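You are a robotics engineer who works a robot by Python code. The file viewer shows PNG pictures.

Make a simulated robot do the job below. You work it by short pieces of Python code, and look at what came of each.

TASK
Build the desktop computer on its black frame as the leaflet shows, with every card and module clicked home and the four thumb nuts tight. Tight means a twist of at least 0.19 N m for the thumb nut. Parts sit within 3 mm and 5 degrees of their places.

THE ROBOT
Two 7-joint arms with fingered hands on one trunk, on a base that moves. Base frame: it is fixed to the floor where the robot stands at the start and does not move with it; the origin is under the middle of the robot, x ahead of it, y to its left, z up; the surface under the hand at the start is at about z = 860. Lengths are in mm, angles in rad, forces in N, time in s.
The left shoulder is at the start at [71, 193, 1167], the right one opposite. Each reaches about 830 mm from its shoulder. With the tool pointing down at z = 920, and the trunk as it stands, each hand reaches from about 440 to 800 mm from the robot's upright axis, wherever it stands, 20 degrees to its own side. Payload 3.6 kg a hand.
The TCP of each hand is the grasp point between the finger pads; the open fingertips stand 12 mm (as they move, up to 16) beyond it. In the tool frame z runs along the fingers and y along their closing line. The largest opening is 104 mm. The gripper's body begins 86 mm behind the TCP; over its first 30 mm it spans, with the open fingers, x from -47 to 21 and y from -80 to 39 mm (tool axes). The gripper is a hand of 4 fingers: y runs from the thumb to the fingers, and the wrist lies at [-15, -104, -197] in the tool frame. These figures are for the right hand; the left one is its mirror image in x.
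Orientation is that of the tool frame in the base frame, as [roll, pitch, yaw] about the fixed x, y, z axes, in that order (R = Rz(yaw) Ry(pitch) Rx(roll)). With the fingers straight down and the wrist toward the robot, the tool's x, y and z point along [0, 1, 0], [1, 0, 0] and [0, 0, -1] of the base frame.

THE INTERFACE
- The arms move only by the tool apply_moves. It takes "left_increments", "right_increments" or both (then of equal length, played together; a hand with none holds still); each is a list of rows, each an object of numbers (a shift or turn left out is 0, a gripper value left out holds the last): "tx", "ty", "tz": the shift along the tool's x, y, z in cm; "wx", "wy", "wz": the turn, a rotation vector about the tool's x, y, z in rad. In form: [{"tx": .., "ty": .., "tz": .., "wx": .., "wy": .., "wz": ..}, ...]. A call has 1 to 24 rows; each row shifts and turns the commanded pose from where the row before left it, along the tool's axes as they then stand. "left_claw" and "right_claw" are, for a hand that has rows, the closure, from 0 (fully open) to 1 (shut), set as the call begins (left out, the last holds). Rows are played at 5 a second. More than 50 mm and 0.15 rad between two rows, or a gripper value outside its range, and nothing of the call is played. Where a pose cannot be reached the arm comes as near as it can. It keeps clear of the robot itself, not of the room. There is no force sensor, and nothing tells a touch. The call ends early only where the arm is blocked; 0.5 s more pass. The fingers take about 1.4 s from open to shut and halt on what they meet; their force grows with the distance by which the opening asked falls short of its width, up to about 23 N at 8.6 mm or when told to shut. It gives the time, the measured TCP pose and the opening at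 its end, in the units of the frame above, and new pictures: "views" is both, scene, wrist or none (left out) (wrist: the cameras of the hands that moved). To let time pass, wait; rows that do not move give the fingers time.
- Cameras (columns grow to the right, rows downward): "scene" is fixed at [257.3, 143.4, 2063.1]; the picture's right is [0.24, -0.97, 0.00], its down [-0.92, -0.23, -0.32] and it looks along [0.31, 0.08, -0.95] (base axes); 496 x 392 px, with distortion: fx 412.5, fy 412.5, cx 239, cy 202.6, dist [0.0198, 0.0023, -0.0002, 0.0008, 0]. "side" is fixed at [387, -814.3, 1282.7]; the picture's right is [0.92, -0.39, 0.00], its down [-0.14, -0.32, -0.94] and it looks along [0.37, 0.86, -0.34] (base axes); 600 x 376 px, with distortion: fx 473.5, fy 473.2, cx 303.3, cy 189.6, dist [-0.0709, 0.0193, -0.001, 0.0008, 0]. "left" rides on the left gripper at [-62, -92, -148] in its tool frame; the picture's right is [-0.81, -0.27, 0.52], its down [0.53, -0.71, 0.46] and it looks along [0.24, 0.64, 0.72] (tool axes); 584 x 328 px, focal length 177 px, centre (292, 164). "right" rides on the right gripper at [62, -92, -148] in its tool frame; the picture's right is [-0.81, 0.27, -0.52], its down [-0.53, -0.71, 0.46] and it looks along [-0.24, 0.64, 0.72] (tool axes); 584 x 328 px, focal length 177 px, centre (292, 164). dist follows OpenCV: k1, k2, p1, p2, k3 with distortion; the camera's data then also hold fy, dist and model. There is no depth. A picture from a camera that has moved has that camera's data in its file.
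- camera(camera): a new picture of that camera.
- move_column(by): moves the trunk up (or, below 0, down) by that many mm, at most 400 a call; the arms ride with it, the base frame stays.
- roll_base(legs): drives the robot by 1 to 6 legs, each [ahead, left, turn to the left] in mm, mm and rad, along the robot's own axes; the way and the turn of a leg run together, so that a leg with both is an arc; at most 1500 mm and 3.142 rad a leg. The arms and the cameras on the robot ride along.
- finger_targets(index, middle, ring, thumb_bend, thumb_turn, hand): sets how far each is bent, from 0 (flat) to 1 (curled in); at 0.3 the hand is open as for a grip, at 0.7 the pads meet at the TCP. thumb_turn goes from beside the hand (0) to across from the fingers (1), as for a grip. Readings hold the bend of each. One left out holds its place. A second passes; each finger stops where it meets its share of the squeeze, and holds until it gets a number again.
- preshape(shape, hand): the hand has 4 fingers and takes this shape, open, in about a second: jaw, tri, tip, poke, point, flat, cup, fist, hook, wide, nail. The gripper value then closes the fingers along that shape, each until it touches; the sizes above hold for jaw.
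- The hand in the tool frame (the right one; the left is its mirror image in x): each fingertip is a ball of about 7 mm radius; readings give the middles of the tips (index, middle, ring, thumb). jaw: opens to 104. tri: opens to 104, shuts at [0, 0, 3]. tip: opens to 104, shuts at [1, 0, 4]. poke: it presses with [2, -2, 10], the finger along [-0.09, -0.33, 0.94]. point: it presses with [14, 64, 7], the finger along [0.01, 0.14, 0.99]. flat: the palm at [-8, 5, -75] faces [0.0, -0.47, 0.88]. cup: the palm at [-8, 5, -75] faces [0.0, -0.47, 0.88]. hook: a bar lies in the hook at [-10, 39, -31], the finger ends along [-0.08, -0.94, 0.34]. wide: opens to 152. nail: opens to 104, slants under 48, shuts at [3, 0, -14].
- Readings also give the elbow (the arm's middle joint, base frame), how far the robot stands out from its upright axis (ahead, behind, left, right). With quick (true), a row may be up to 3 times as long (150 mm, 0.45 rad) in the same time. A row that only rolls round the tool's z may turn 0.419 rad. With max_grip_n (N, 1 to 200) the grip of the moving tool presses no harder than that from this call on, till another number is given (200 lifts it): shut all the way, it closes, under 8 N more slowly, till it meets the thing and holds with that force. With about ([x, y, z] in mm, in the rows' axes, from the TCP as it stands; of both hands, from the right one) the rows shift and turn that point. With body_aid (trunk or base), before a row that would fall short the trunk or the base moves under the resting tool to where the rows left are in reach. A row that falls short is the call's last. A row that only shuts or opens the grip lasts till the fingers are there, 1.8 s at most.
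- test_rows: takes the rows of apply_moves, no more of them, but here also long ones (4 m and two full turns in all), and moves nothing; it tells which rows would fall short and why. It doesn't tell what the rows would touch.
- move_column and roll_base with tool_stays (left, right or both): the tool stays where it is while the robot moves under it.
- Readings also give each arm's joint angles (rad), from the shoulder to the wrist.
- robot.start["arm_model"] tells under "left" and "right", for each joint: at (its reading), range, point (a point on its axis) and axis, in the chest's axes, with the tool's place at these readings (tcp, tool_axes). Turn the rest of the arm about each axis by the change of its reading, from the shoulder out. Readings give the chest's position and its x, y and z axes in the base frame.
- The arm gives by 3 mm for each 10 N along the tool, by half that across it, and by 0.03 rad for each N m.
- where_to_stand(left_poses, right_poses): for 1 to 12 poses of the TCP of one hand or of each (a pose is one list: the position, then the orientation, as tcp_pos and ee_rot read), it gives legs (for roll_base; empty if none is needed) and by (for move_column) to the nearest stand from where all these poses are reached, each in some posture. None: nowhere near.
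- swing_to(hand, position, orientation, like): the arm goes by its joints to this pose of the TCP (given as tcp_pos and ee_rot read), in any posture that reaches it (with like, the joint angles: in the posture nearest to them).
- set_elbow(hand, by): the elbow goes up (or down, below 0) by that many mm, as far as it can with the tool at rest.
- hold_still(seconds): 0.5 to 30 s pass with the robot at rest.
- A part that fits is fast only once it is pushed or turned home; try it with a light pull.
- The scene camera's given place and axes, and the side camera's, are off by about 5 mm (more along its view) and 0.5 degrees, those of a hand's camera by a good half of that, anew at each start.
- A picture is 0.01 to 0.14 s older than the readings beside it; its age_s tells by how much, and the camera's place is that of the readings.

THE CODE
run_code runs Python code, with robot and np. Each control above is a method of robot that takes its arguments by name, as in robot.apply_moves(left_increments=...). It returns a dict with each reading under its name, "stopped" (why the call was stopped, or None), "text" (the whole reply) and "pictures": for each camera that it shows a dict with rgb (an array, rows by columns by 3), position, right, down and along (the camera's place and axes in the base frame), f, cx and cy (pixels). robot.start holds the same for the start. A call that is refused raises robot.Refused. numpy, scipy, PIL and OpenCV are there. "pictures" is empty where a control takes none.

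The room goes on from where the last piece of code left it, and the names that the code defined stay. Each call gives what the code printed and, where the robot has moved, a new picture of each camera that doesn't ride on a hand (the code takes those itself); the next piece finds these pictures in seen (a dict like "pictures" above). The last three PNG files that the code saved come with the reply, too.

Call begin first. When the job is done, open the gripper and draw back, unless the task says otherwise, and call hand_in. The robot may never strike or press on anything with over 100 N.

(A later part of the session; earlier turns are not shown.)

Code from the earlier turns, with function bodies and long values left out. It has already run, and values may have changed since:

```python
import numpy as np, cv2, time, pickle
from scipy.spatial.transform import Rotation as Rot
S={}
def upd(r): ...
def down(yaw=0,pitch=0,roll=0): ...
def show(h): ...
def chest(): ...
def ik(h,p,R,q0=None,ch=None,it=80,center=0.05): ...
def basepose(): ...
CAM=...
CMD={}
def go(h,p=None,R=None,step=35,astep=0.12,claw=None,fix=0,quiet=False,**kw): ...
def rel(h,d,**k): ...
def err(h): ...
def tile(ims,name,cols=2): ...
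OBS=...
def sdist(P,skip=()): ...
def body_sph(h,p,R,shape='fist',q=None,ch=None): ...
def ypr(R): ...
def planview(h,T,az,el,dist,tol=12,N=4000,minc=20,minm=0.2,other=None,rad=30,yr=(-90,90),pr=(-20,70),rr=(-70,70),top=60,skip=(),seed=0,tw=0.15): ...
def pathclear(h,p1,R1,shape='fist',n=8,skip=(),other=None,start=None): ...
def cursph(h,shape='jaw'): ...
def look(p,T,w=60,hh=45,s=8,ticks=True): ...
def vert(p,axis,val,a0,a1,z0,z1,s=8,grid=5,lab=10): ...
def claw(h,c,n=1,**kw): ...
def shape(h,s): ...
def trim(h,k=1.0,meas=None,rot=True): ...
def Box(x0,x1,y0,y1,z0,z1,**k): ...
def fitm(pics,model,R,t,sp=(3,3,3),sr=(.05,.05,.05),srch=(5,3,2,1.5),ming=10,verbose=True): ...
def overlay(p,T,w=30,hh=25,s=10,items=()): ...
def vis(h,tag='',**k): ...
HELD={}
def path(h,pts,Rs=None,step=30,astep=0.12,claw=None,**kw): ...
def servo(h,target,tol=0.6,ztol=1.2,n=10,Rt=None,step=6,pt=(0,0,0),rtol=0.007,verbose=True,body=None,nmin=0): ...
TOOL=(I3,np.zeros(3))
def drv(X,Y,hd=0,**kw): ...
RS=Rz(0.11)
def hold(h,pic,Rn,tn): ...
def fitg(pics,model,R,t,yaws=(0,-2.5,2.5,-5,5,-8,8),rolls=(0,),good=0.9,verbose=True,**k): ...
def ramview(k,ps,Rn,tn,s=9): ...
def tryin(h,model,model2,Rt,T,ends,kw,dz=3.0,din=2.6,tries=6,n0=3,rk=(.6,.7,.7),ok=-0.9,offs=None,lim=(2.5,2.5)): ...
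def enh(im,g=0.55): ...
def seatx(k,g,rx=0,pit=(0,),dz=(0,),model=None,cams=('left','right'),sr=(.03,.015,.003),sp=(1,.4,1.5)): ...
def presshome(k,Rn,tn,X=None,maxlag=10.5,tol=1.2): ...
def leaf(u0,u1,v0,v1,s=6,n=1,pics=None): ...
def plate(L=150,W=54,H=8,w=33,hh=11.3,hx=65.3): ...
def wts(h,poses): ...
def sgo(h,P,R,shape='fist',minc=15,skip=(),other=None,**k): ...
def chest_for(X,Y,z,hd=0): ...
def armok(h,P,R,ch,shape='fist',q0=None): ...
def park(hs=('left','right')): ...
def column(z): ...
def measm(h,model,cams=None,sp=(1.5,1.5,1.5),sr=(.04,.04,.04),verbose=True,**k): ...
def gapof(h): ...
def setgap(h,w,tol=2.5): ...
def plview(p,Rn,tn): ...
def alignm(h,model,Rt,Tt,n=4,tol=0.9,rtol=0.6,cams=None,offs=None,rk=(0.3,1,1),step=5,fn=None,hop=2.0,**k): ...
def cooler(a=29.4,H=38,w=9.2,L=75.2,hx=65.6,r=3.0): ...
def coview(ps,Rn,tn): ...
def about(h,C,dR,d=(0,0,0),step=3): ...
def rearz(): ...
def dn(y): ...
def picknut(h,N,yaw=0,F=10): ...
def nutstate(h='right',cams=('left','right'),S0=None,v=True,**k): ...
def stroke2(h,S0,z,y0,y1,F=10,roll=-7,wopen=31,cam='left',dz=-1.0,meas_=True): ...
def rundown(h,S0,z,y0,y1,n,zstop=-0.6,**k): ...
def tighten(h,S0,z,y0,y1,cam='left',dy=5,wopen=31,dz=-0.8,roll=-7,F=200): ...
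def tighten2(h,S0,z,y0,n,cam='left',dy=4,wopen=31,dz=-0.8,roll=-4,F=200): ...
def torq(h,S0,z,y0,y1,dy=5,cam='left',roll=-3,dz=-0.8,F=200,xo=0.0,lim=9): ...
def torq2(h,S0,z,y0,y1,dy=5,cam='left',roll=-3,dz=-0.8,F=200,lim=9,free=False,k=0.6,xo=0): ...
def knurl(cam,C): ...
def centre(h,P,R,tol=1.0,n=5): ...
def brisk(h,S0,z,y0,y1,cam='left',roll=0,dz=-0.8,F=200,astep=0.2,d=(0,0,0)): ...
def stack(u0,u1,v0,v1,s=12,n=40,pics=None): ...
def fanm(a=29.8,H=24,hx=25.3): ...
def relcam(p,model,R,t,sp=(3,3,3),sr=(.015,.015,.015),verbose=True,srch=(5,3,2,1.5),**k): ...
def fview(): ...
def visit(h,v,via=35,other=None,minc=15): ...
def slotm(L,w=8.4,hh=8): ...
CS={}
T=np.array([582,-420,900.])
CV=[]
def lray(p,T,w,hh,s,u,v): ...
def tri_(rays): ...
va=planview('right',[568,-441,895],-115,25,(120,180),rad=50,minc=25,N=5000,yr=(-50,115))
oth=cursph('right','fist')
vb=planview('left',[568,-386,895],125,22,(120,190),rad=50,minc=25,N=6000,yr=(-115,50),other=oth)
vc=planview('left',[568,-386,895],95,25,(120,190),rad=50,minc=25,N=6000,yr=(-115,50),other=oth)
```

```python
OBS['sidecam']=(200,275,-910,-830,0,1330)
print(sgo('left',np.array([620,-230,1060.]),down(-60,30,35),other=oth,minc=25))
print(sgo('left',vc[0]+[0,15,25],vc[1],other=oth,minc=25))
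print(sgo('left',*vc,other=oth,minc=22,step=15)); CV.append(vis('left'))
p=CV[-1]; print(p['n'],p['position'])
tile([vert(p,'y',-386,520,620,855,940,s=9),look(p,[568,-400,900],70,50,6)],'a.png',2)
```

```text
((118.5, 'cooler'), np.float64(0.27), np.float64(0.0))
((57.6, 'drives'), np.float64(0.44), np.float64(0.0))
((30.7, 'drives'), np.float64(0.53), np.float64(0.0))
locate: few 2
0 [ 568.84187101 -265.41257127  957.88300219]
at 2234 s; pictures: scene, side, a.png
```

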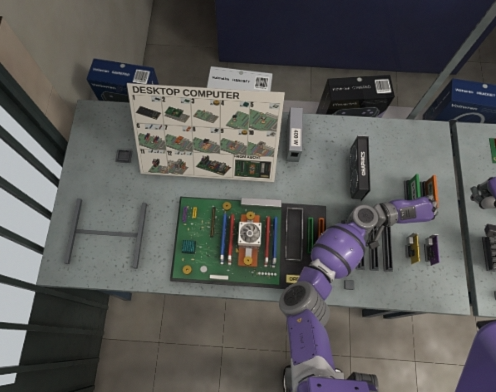

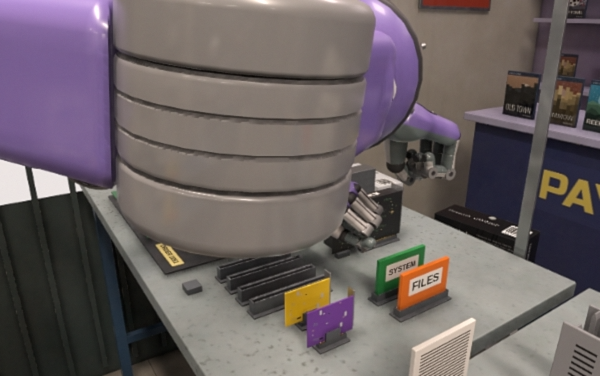

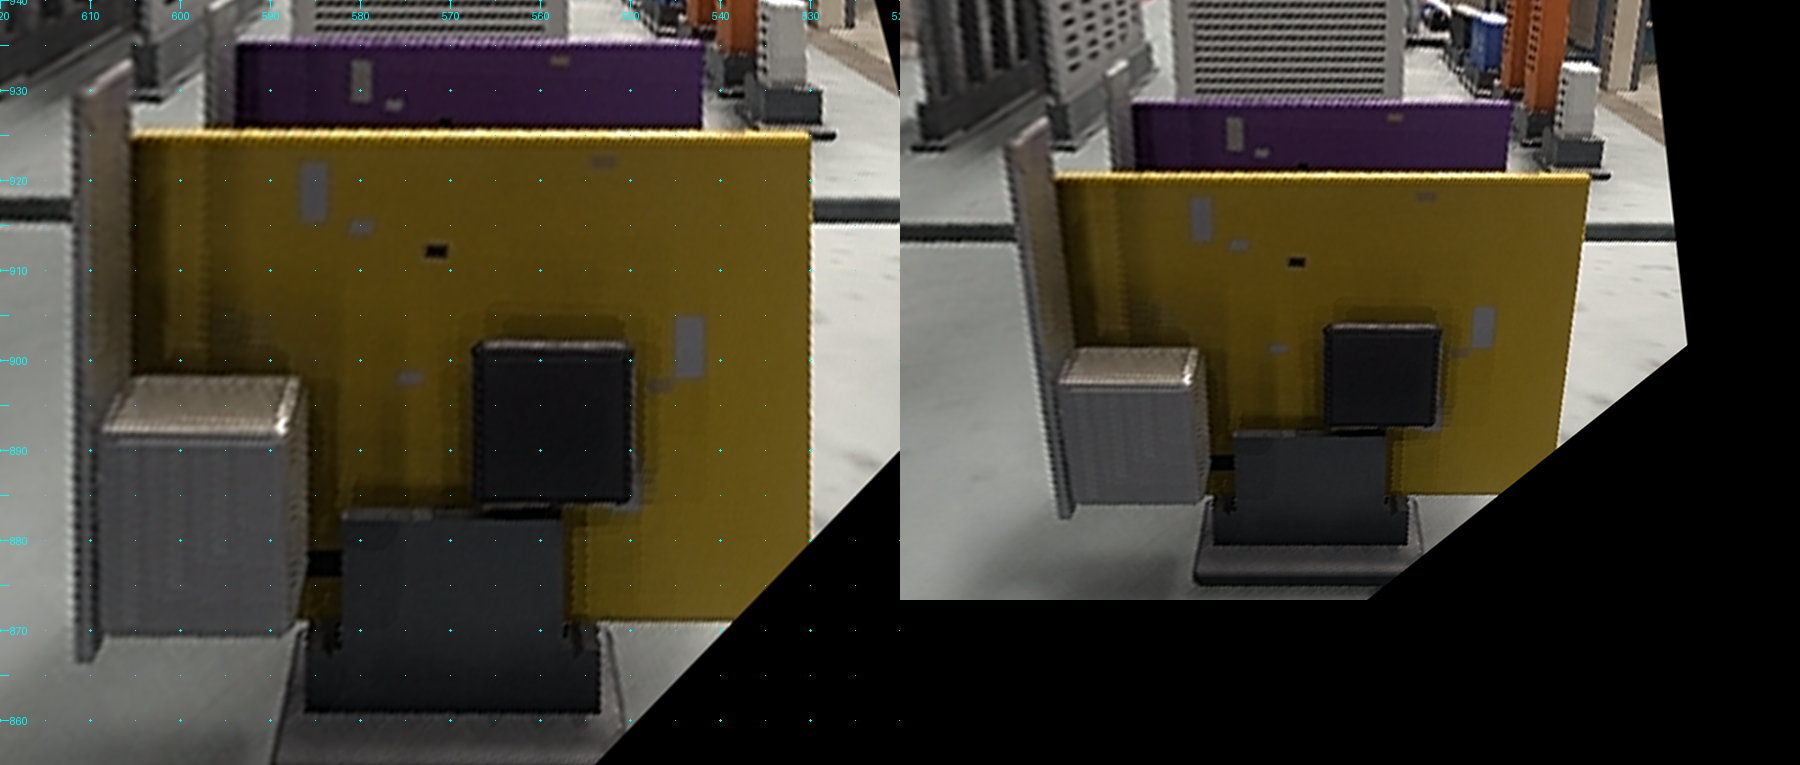

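```python
def cardm(xr,tab=None,top=False):
    "origin: middle of the tab's lower edge; xr: rear end of the plate"
    m=[Box(xr-75.2,xr,-.9,.9,7.4,62.2),Box(xr,xr+1.5,-1,13,12.7,69.8),Box(xr-18.7,xr,.9,12.4,14.4,34.7),Box(xr-55.5,xr-38,.9,3,21,38.6)]
    if tab: m.append(Box(-tab/2,tab/2,-.8,.8,0,7.4))
    return m
mY=cardm(35.5); mP=cardm(42.6)
Ry_,ty_=fitm(CV,mY,np.eye(3),np.array([569.6,-386.6,864.]),sp=(2,2,2),sr=(.02,.01,.02))
Rp_,tp0=fitm(CV[:2],mP[:3],np.eye(3),np.array([562.2,-441,864.]),sp=(2,2,2),sr=(.02,.01,.02))
tile([overlay(p,[568,-410,900],70,50,5,[(mY,Ry_,ty_),(mP,Rp_,tp0)]) for p in CV],'a.png',2)
print(sgo('left',CMD['left'][0]+[-10,40,40],CMD['left'][1],other=oth,minc=22))
print(sgo('left',np.array([600,-130,1060.]),down(-40,25,25),other=oth,minc=25))
Pg=ty_+[0,0,62.2-5.5]; Rg=down(90)
oth=cursph('left','fist')
print(pathclear('right',Pg+[0,0,60],Rg,'jaw',other=oth), armok('right',Pg,Rg,chest(),'shut'))
```

```text
fit [ 569.94 -387.2   863.74] rot [-0.3 -0.1 -1. ] n [271, 395, 437] inl 0.5
fit [ 562.3  -441.32  864.28] rot [ 0.  -0.3 -0.7] n [414, 418] inl 0.59
((36.8, 'drives'), np.float64(0.56), np.float64(0.0))
((82.9, 'gpu'), np.float64(0.21), np.float64(0.0))
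((33.5, 'cards'), np.float64(0.61), np.float64(0.0)) (np.float64(0.0), np.float64(0.91), (-26.6, 'cards'), array([ 361., -653., 1204.]), array([ 1.48,  0.81, -1.6 ,  1.51,  1.95, -0.92, -1.12]))
at 2237 s; pictures: scene, side, a.png
```

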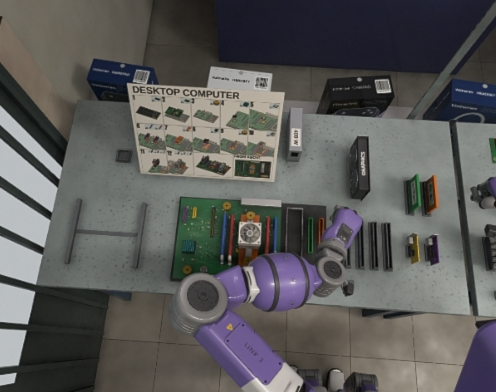

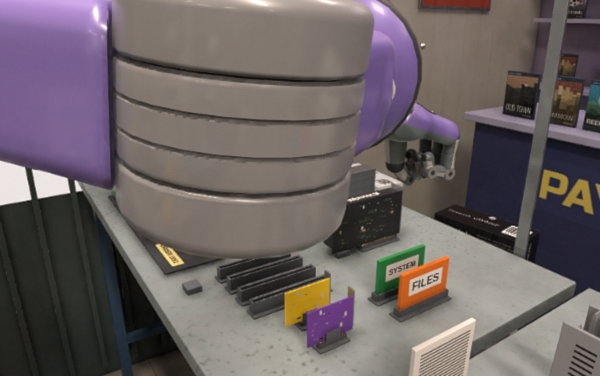

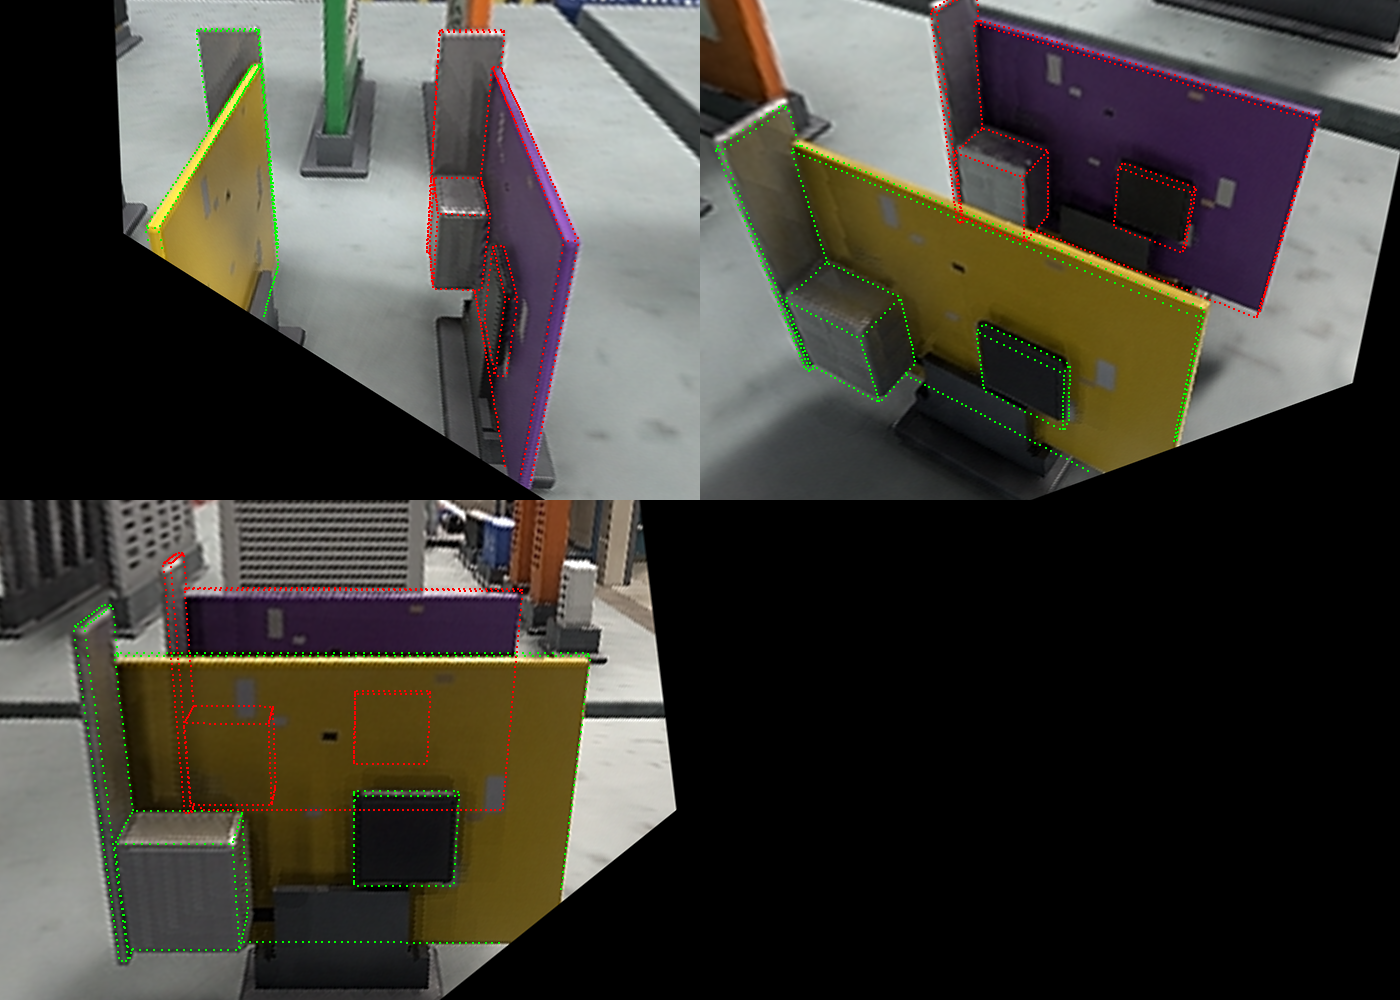

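```python
h='right'
print(sgo(h,Pg+[0,-20,90],Rg,'jaw',other=oth,minc=25))
shape(h,'tri'); setgap(h,26)
print(sgo(h,Pg+[0,0,30],Rg,'shut',other=oth,minc=-5,step=20)); trim(h,.6)
othr=body_sph(h,Pg,Rg,'shut',ik(h,Pg,Rg)['q'])
vl=planview('left',[545,-386,905],160,25,(100,160),rad=45,minc=22,N=6000,yr=(-115,50),other=othr,tol=18)
if vl: print(pathclear('left',*vl,other=cursph('right','shut')),(vl[0]+vl[1]@CAM['left']['c']).round(0))
p=vis(h); Ry2,ty2=fitm([p],mY,Ry_,ty_,sp=(2,2,1),sr=(.01,.01,.02))
tile([overlay(p,[568,-390,910],70,50,6,[(mY,Ry2,ty2)])],'a.png',1)
```

```text
((50.8, 'sidecam'), np.float64(0.61), np.float64(0.0))
gap 27.2 25.2; ((2.4, 'cards'), np.float64(0.9), np.float64(0.0))
view left res 1.76 [ 592. -281.  980.] [-27.1  46.6  36.9] q [ 0.95  0.29 -1.56  1.81 -0.86 -1.56  1.18] clear (27.6, 'other')
((10.0, 'other'), np.float64(0.21), np.float64(0.0)) [ 420. -348.  969.]
fit [ 569.93 -386.29  863.66] rot [-0.2 -0.2 -0.6] n [181] inl 0.72
at 2245 s; pictures: scene, side, a.png
```

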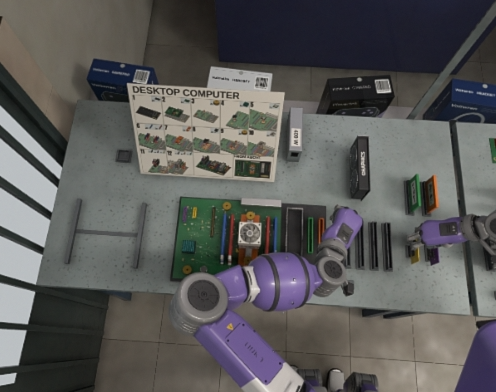

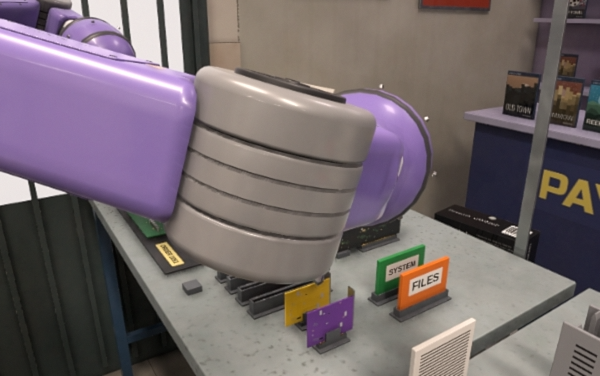

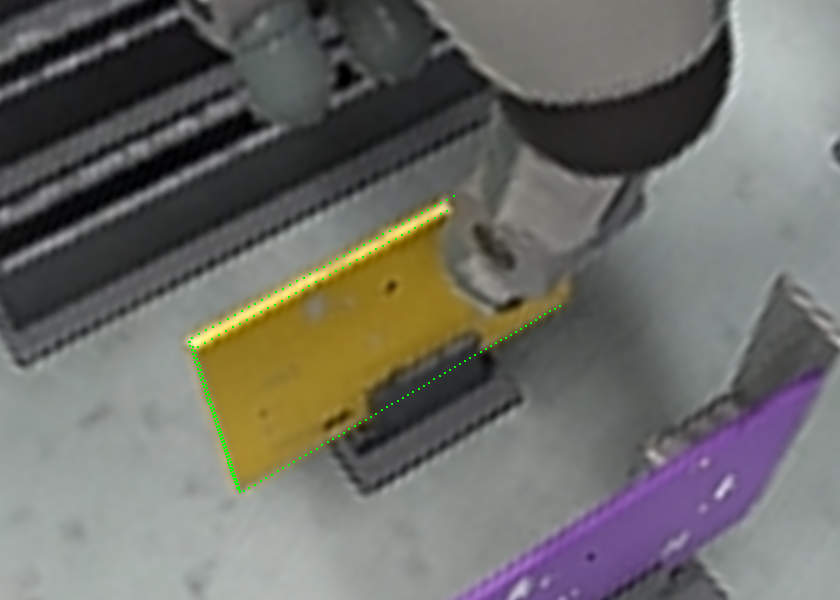

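```python
Pg=ty2+Ry2@[0,0,62.2]+[0,0.3,-5.5]; Rg=down(89.9)
go(h,Pg+[0,0,4],Rg,step=8,quiet=True)
p=servo(h,Pg,body=TOOL,Rt=Rg,tol=0.9,ztol=1.0,n=4,rtol=0.012)
Ry3,ty3=fitm([p],mY,Ry2,ty2,sp=(1.5,1.5,.3),sr=(.005,.005,.01))
claw(h,1,max_grip_n=10); upd(robot.hold_still(seconds=0.6)); p2=vis(h)
print('w',S[h+'_width'],S[h+'_fingertips'],err(h))
Rn,tn=fitm([p2],mY,Ry3,ty3,sp=(1,.5,.3),sr=(.02,.005,.02)); hold(h,p2,Rn,tn); print(HELD[h][1])
tile([overlay(p,[568,-390,905],60,45,6,[(mY,Ry3,ty3)]),overlay(p2,[568,-390,905],60,45,6,[(mY,Rn,tn)])],'a.png',2)
```

```text
servo 5 [-0.6  1.2 -1.9] [0.3 0.7 1.3] [-0.  -0.8  0.9] rot [-6.  3. -2.]
fit [ 570.07 -386.32  863.63] rot [-0.4 -0.1 -0.5] n [165] inl 0.78
w 0.0 [[9.2, 5.0, 3.5], [-8.0, 5.0, 3.7], [-25.0, -5.6, -64.9], [0.1, -6.7, 2.6]] [ 2.1 -0.8  0.5 -6.1  2.7 -1.2]
fit [ 570.08 -386.17  863.66] rot [-0.5 -0.1 -1.1] n [198] inl 0.8
[-0.10751983 -0.31484657 55.5815064 ]
at 2252 s; pictures: scene, side, a.png
```

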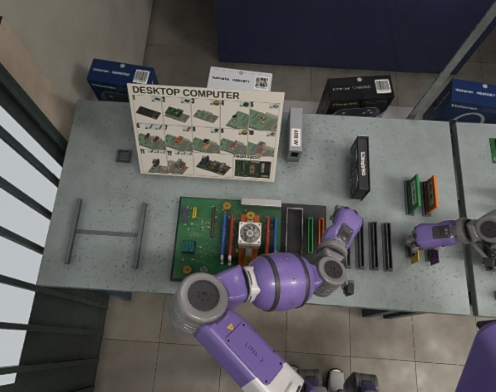

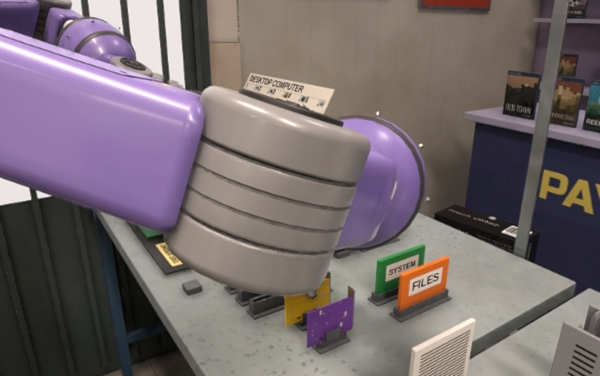

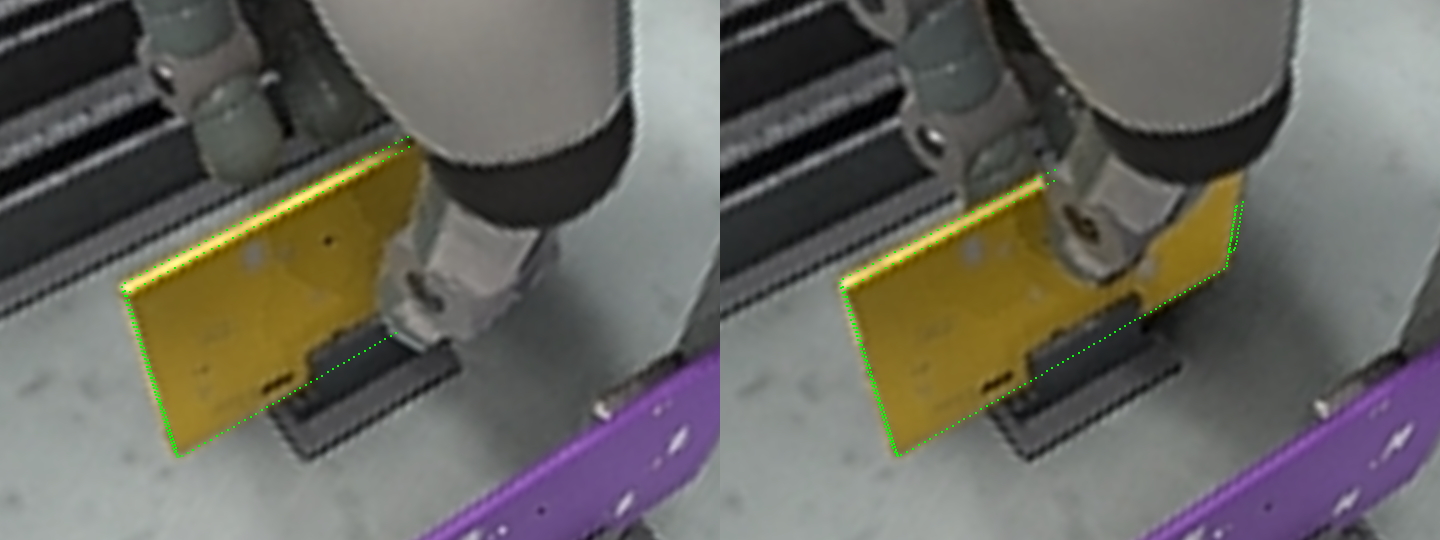

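```python
rel(h,[0,0,8],step=3,quiet=True); Rn,tn,ps=measm(h,mY,sp=(1,1,1),sr=(.04,.02,.02)); print(HELD[h][1],err(h)); a=overlay(ps[h],tn+[0,0,35],60,45,6,[(mY,Rn,tn)])
rel(h,[0,0,32],step=6,quiet=True); Rn,tn,ps=measm(h,mY,sp=(1,3,1),sr=(.06,.02,.02)); print(HELD[h][1],err(h),S[h+'_fingertips'])
tile([a,overlay(ps[h],tn+[0,0,35],60,45,6,[(mY,Rn,tn)])],'a.png',2)
```

```text
fit [ 570.36 -385.59  871.58] rot [-0.7  0.6 -2.8] n [214] inl 0.78
[ 0.95909576 -0.37635925 56.02112558] [ 2.7  0.4  0.8 -5.1  0.7 -1.3]
fit [ 569.48 -386.23  903.29] rot [-1.4  0.5 -2.9] n [217] inl 0.79
[ 0.54222071 -1.30560386 55.77739795] [ 1.3  0.8  0.1 -6.1  2.7 -3.2] [[9.2, 5.0, 3.5], [-8.0, 5.0, 3.7], [-25.2, -4.1, -66.2], [0.1, -6.7, 2.6]]
at 2255 s; pictures: scene, side, a.png
```

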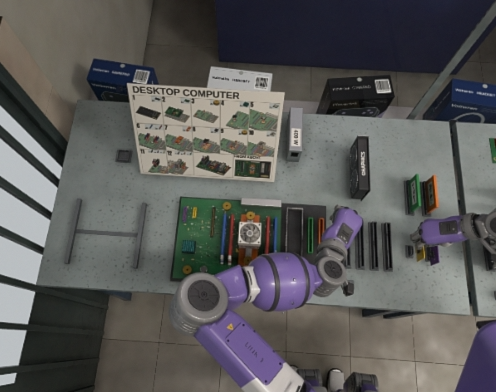

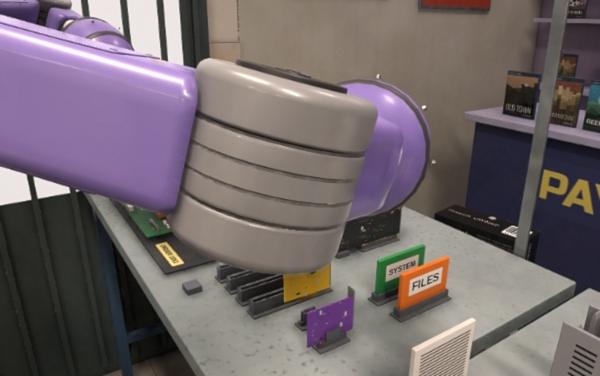

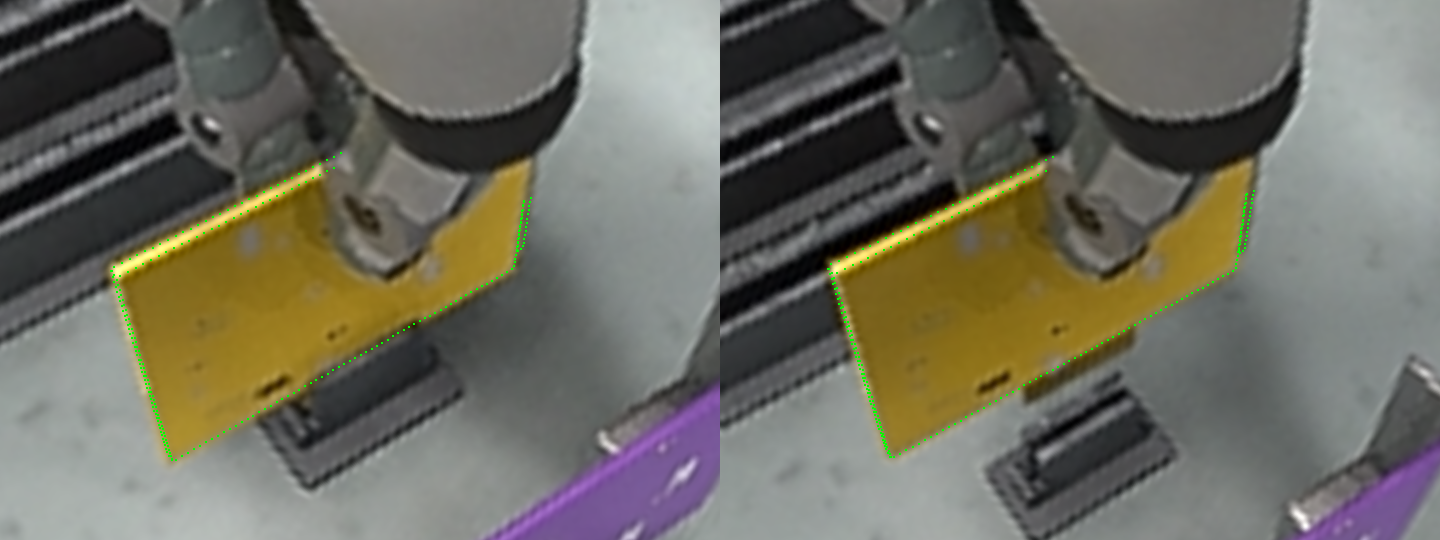

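```python
print(sgo(h,np.array([590,-380,1050.]),down(90),'shut',minc=15,step=20,other=cursph('left','fist')))
for B in[(110,30),(110,70),(140,60),(140,100),(160,120)]:
    ch=chest_for(*B,1290)
    print(B,[armok('right',np.array(P),down(90),ch,'shut')[:3] for P in[(641,254,939),(634,284,939),(616,210,985)]])
park(['left'])
```

```text
((22.3, 'cards'), np.float64(0.84), np.float64(0.0))
(110, 30) [(np.float64(76.4), np.float64(0.0), (38.0, 'board')), (np.float64(102.1), np.float64(0.0), (38.0, 'board')), (np.float64(0.0), np.float64(0.32), (60.3, 'ramA'))]
(110, 70) [(np.float64(0.3), np.float64(0.03), (38.0, 'board')), (np.float64(66.1), np.float64(0.0), (38.0, 'board')), (np.float64(0.0), np.float64(0.46), (60.3, 'ramA'))]
(140, 60) [(np.float64(0.1), np.float64(0.24), (38.0, 'board')), (np.float64(0.1), np.float64(0.12), (38.0, 'board')), (np.float64(0.0), np.float64(0.5), (60.3, 'ramA'))]
(140, 100) [(np.float64(0.0), np.float64(0.4), (38.0, 'board')), (np.float64(0.0), np.float64(0.31), (38.0, 'board')), (np.float64(0.0), np.float64(0.63), (60.3, 'ramA'))]
(160, 120) [(np.float64(0.0), np.float64(0.52), (38.0, 'board')), (np.float64(0.0), np.float64(0.43), (38.0, 'board')), (np.float64(0.0), np.float64(0.72), (60.3, 'ramA'))]
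at 2259 s; pictures: scene, side
```

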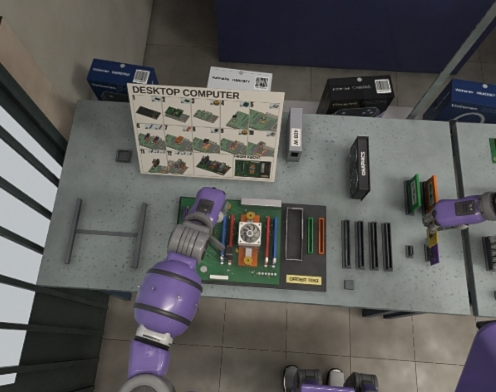

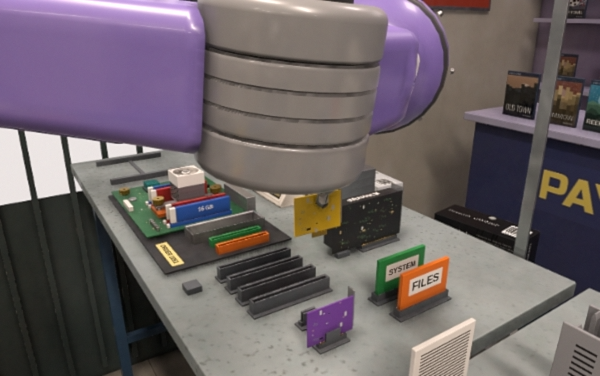

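```python
def drivecheck(X,Y,shapes={'left':'fist','right':'shut'}):
    x,y,_=basepose(); out=[]
    for hh in CMD:
        P,r=cursph(hh,shapes[hh])
        out.append(min((round(float((d-r).min()),1),k) for t in np.linspace(0,1,15) for k,d in sdist(P+t*np.array([X-x,Y-y,0])).items()))
    return out
def sdrv(X,Y,minc=30,**k):
    c=drivecheck(X,Y,**k); print('drive clear',c)
    if min(c)[0]<minc: raise RuntimeError(c)
    r=drv(X,Y)
    if r['stopped']: raise RuntimeError(r['stopped'])
sdrv(140,105)
show('left');show('right')
Ty=CS['yellow'][1].copy(); Ty[2]=887.7; Tp=CS['purple'][1].copy(); Tp[2]=887.7; Tk=CS['black'][1].copy()
Ph=Ty+[0,0,56]
othr=body_sph(h,Ph,Rg,'shut',ik(h,Ph,Rg)['q'])
vl=planview('left',[620,256,905],160,22,(95,150),rad=42,minc=22,N=8000,yr=(-115,50),other=othr,tol=14)
if vl: print(pathclear('left',*vl,other=cursph('right','shut')),(vl[0]+vl[1]@CAM['left']['c']).round(0))
vl2=planview('left',[635,256,905],130,22,(95,150),rad=45,minc=22,N=8000,yr=(-115,50),other=othr,tol=14)
if vl2: print(pathclear('left',*vl2,other=cursph('right','shut')),(vl2[0]+vl2[1]@CAM['left']['c']).round(0))
```

```text
drive clear [(63.4, 'wall'), (94.9, 'cooler')]
base [140.1 107.9   0.5]
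left pos [ 612.9  543.8 1083.4] ypr [-9.1  9.9  0.1] w 0.1 q [2.218, 1.567, -2.053, 1.792, 1.487, -0.677, 0.091] elb [ 196.  613. 1279.] t 2263.2
right pos [ 619.9   -8.8 1052.8] ypr [90.7 -0.1  0.1] w 0.0 q [1.646, 0.808, -1.428, 1.559, 1.957, -1.173, -0.93] elb [ 404. -290. 1248.] t 2263.2
view left res 1.8 [676. 373. 900.] [-12.8  35.6  17.6] q [ 1.36  0.97 -1.97  1.77 -0.6  -1.    1.94] clear (25.2, 'other')
((26.3, 'foam'), np.float64(0.45), np.float64(0.0)) [510. 304. 946.]
view left res 1.66 [713. 358. 899.] [-13.9  36.2  -3.2] q [ 0.65  0.87 -0.82  1.51 -0.54 -0.15  1.56] clear (26.3, 'foam')
((26.3, 'foam'), np.float64(0.45), np.float64(0.0)) [542. 345. 967.]
at 2263 s; pictures: scene, side
```

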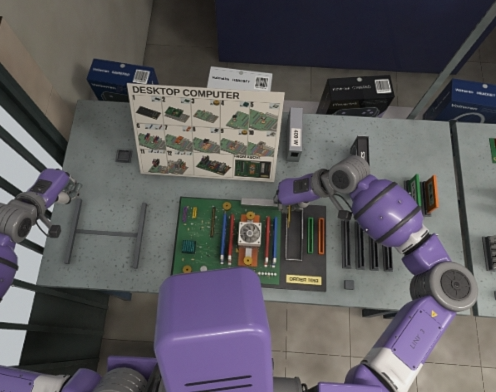

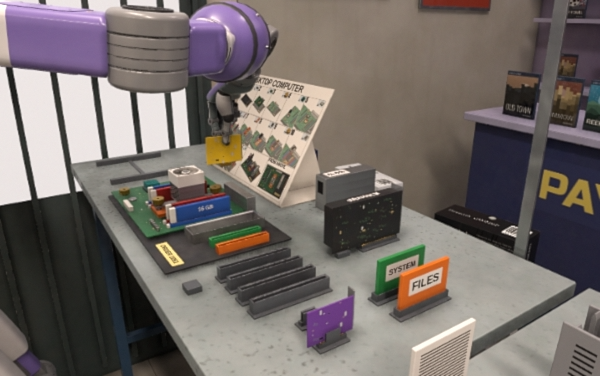

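```python
print(sgo(h,np.array([641,254,1050.]),down(90),'shut',minc=25,step=25,other=cursph('left','fist')))
print(sgo(h,np.array([641,254,965.]),down(90),'shut',minc=25,step=20,other=cursph('left','fist')))
oth=cursph('right','shut')
print(sgo('left',vl[0]+[-20,40,70],vl[1],other=oth,minc=22)); print(sgo('left',vl[0]+[0,3,2],vl[1],other=oth,minc=20,step=15))
mYt=cardm(35.5,24)
Rn,tn,ps=measm(h,mYt,['left','right'],sp=(1.5,2,1.5),sr=(.04,.03,.03)); print(ps['left']['n'],ps['right']['n'],HELD[h][1])
def cview(ps,m,Rn,tn,Ts,L): return [overlay(ps['left'],Ts+[-5,0,35],45,50,8,[(m,Rn,tn),(slotm(L),RS,Ts)]),overlay(ps['right'],Ts+[-5,0,25],55,50,8,[(m,Rn,tn),(slotm(L),RS,Ts)])]
tile(cview(ps,mYt,Rn,tn,Ty,32),'a.png',2)
```

```text
((74.8, 'cooler'), np.float64(0.5), np.float64(0.0))
((64.0, 'board'), np.float64(0.46), np.float64(0.0))
((59.4, 'wall'), np.float64(0.45), np.float64(0.0))
((27.6, 'foam'), np.float64(0.55), np.float64(0.0))
fit [639.18 246.53 909.75] rot [-0.9  0.7 -4.2] n [385, 266] inl 0.57
73 106 [-0.18561635 -2.23588622 55.20113465]
at 2271 s; pictures: scene, side, a.png
```

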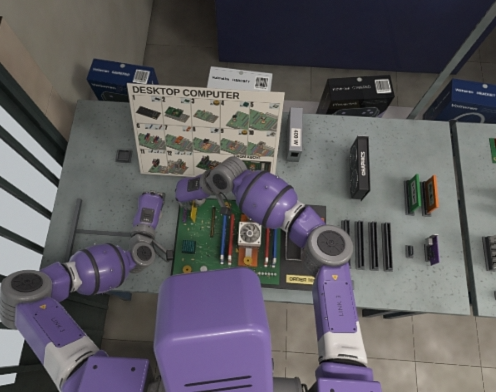

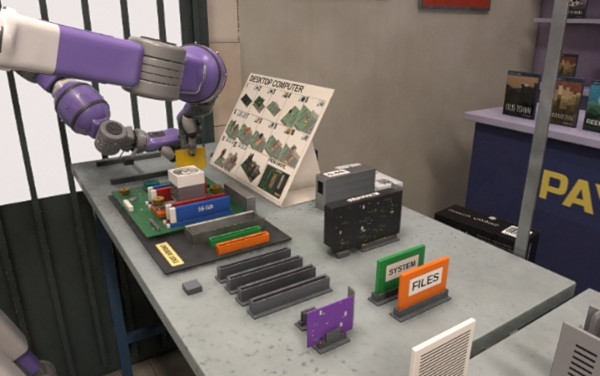

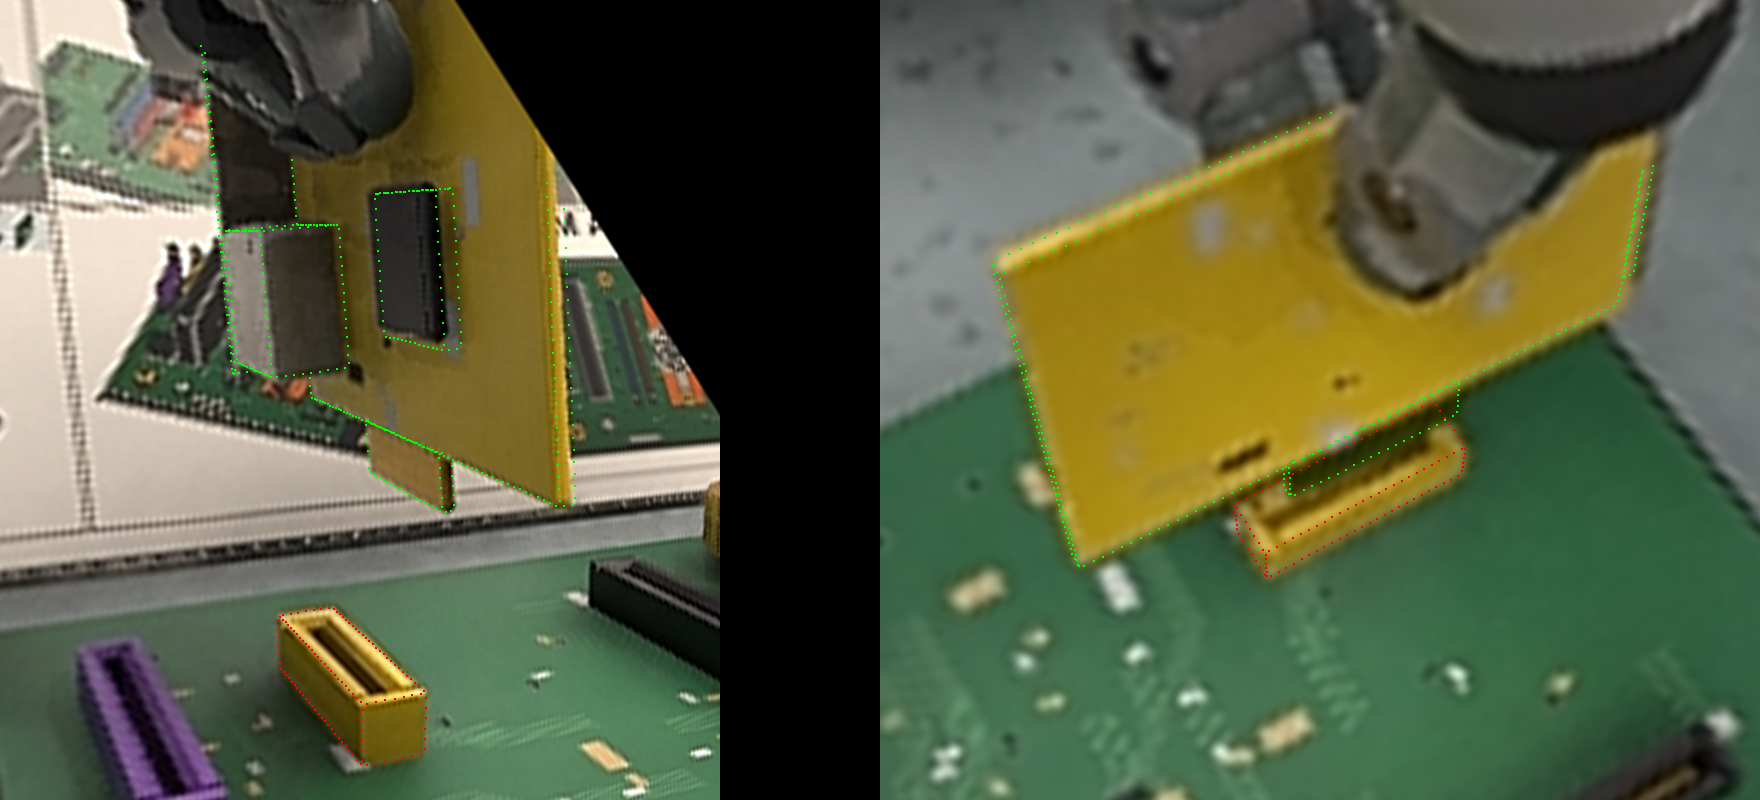

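```python
offs=[]
Rn,tn,ps=alignm(h,mYt,RS,Ty+[0,0,4.5],n=4,tol=0.8,rtol=0.8,cams=['left','right'],offs=offs,rk=(1,1,1),sp=(1,1,1),sr=(.025,.025,.025),srch=(3,2,1.5))
tile(cview(ps,mYt,Rn,tn,Ty,32),'a.png',2); print(ypr(CMD[h][1]))
```

```text
al [-2.2 -8.1 17.5] [-4.2  0.7 -1. ] tool [-0.2 -2.3 55.2]
  al [ 1.9  1.6 -0.9] [-0.8  0.1 -0.8] tool [-0.3 -3.9 56.1]
  al [1.4 1.6 0.5] [-0.6 -0.5 -0.2] tool [ 1.  -3.7 55.5]
  al [1.  1.5 1.2] [-0.4 -0.  -0.4] tool [ 1.  -4.7 56.4]
  al [-0.2  2.5  1.1] [0.6 0.  0.7] tool [ 1.4 -3.6 55.8]
[91.8  5.1 -0.6]
at 2274 s; pictures: scene, side, a.png
```

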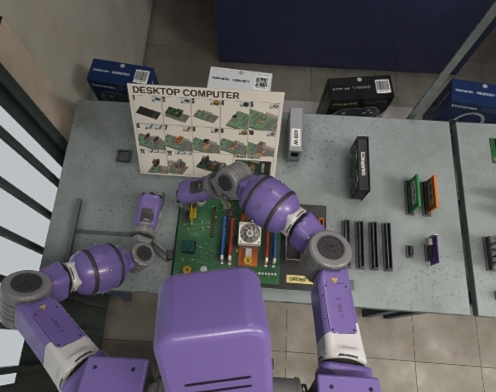

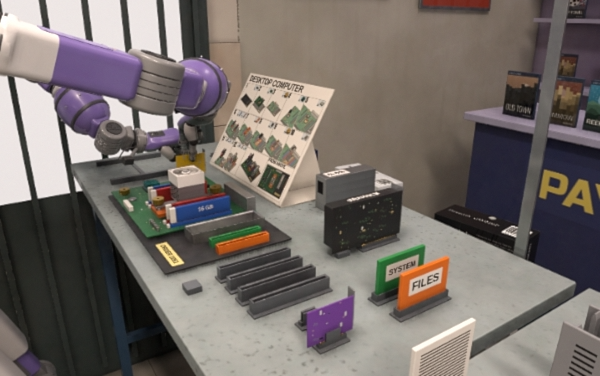

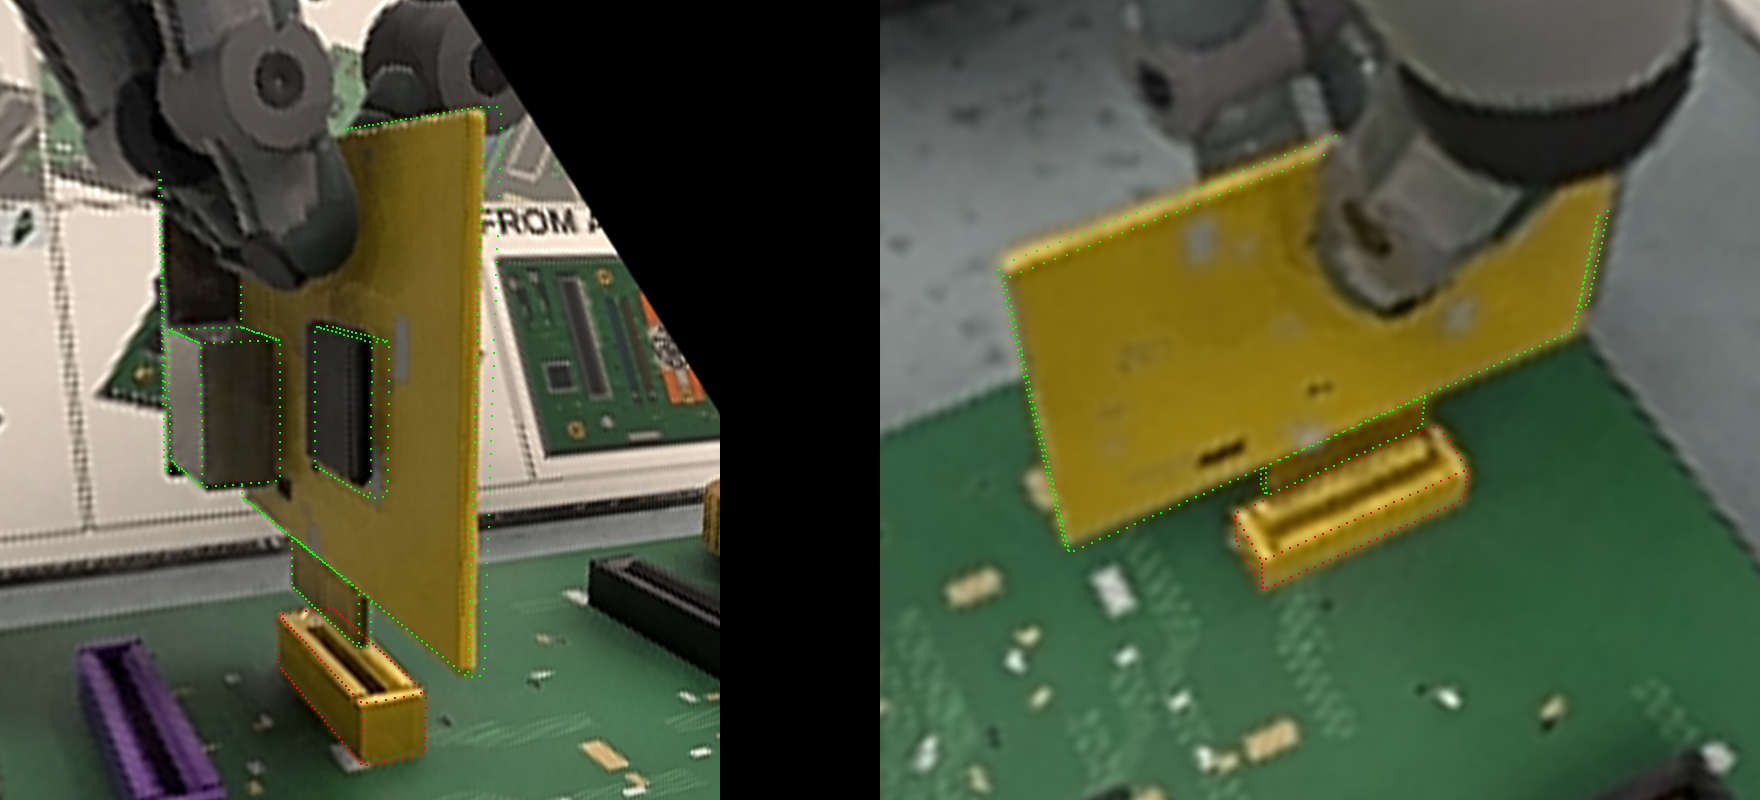

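```python
R2,t2=fitg([ps['left'],ps['right']],mYt,Rn,tn,yaws=(0,-1.5,-3),good=0.95,sp=(1,1,1),sr=(.02,.02,.02))
print((t2-Ty).round(1))
tile(cview(ps,mYt,R2,t2,Ty,32),'a.png',2)
```

```text
fit [641.99 257.32 893.34] rot [-0.4  0.3  0.3] score 0.54 inl 0.62 start -3
[0.6 2.7 5.6]
at 2274 s; pictures: a.png
```

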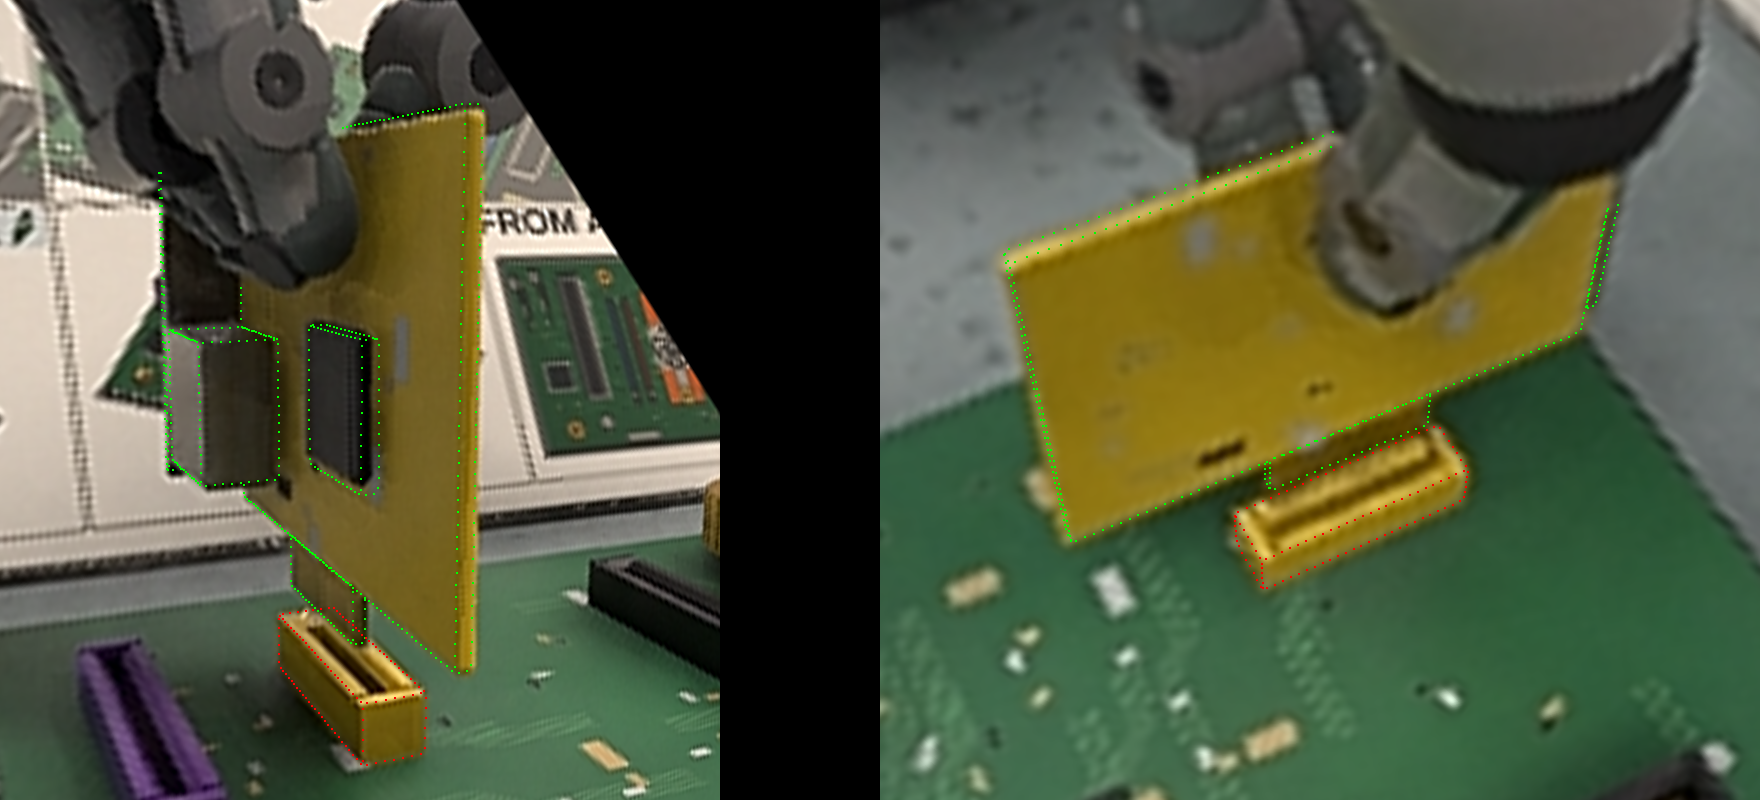

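```python
hold(h,ps[h],R2,t2)
def cmeas(h,m,cams=('left','right'),yaws=(0,-1.2,1.2),sp=(.8,.8,.8),sr=(.015,.015,.015)):
    ps={c:vis(c) for c in set(cams)|{h}}; P,R=ps[h]['tool']; Ri,ti=HELD[h]
    Rn,tn=fitg([ps[c] for c in cams],m,R@Ri,P+R@ti,yaws=yaws,good=0.6,sp=sp,sr=sr,verbose=False); HELD[h]=(R.T@Rn,R.T@(tn-P)); return Rn,tn,ps
def rep(tag,h,Rn,tn,T,Rt=None):
    rv=Rot.from_matrix(Rn@(RS if Rt is None else Rt).T).as_rotvec(degrees=True); print(tag,(tn-T).round(1),'rot',rv.round(1),'sc',round(LASTSC,2),'tool',HELD[h][1].round(1),'err',err(h)[:3].round(1)); return tn-T,rv
def aimin(h,m,T,dz=3.5,n=3,offs=None,rots=None,Rt=None,**k):
    Rt=RS if Rt is None else Rt; offs=[] if offs is None else offs; rots=[] if rots is None else rots
    for i in range(n+1):
        Rn,tn,ps=cmeas(h,m,**k); b,rv=rep(' hov',h,Rn,tn,T,Rt); a=HELD[h][1]
        if np.linalg.norm(b-[0,0,dz])>7: offs.clear(); rots.clear()
        offs.append(tn-CMD[h][0]-CMD[h][1]@a); rots.append(Rot.from_matrix(CMD[h][1].T@Rn))
        Rc=Rt@Rot.concatenate(rots[-4:]).mean().as_matrix().T; pc=T-np.mean(offs[-7:],0)-Rc@a
        if i<n: path(h,[np.r_[pc[:2],max(pc[2]+dz+2,min(CMD[h][0][2],pc[2]+dz+8))],pc+[0,0,dz]],[Rc,Rc],step=8)
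    return pc,Rc,Rn,tn,ps
offs=[];rots=[]
pc,Rc,Rn,tn,ps=aimin(h,mYt,Ty,offs=offs,rots=rots)
path(h,[pc+[0,0,3.5],pc-[0,0,2.6]],[Rc,Rc],step=3)
Rn,tn,ps=cmeas(h,mY); rep('DIP',h,Rn,tn,Ty)
tile(cview(ps,mYt,Rn,tn,Ty,32),'a.png',2)
```

```text
hov [0.6 2.7 5.7] rot [ 0.3  0.2 -0.5] sc 0.55 tool [ 0.6 -3.4 55.7] err [ 0.4 -0.   0.1]
 hov [ 0.1 -1.2  2.7] rot [-0.2 -0.2 -0.1] sc 0.54 tool [ 0.5 -3.8 56. ] err [0.6 0.5 0.5]
 hov [-0.5  1.1  4. ] rot [ 0.2  0.3 -0.1] sc 0.57 tool [-1.2 -3.2 54.3] err [-1.2  0.6  0.2]
 hov [-1.1 -1.1  2.4] rot [-0.1 -0.3  0.2] sc 0.51 tool [-0.7 -4.3 55.1] err [-1.2 -0.  -0.2]
DIP [ 0.2 -0.2 -2.2] rot [-0.4 -0.4 -0.1] sc 0.57 tool [-0.8 -3.6 55.3] err [-0.3 -0.5  0.1]
at 2278 s; pictures: scene, side, a.png
```

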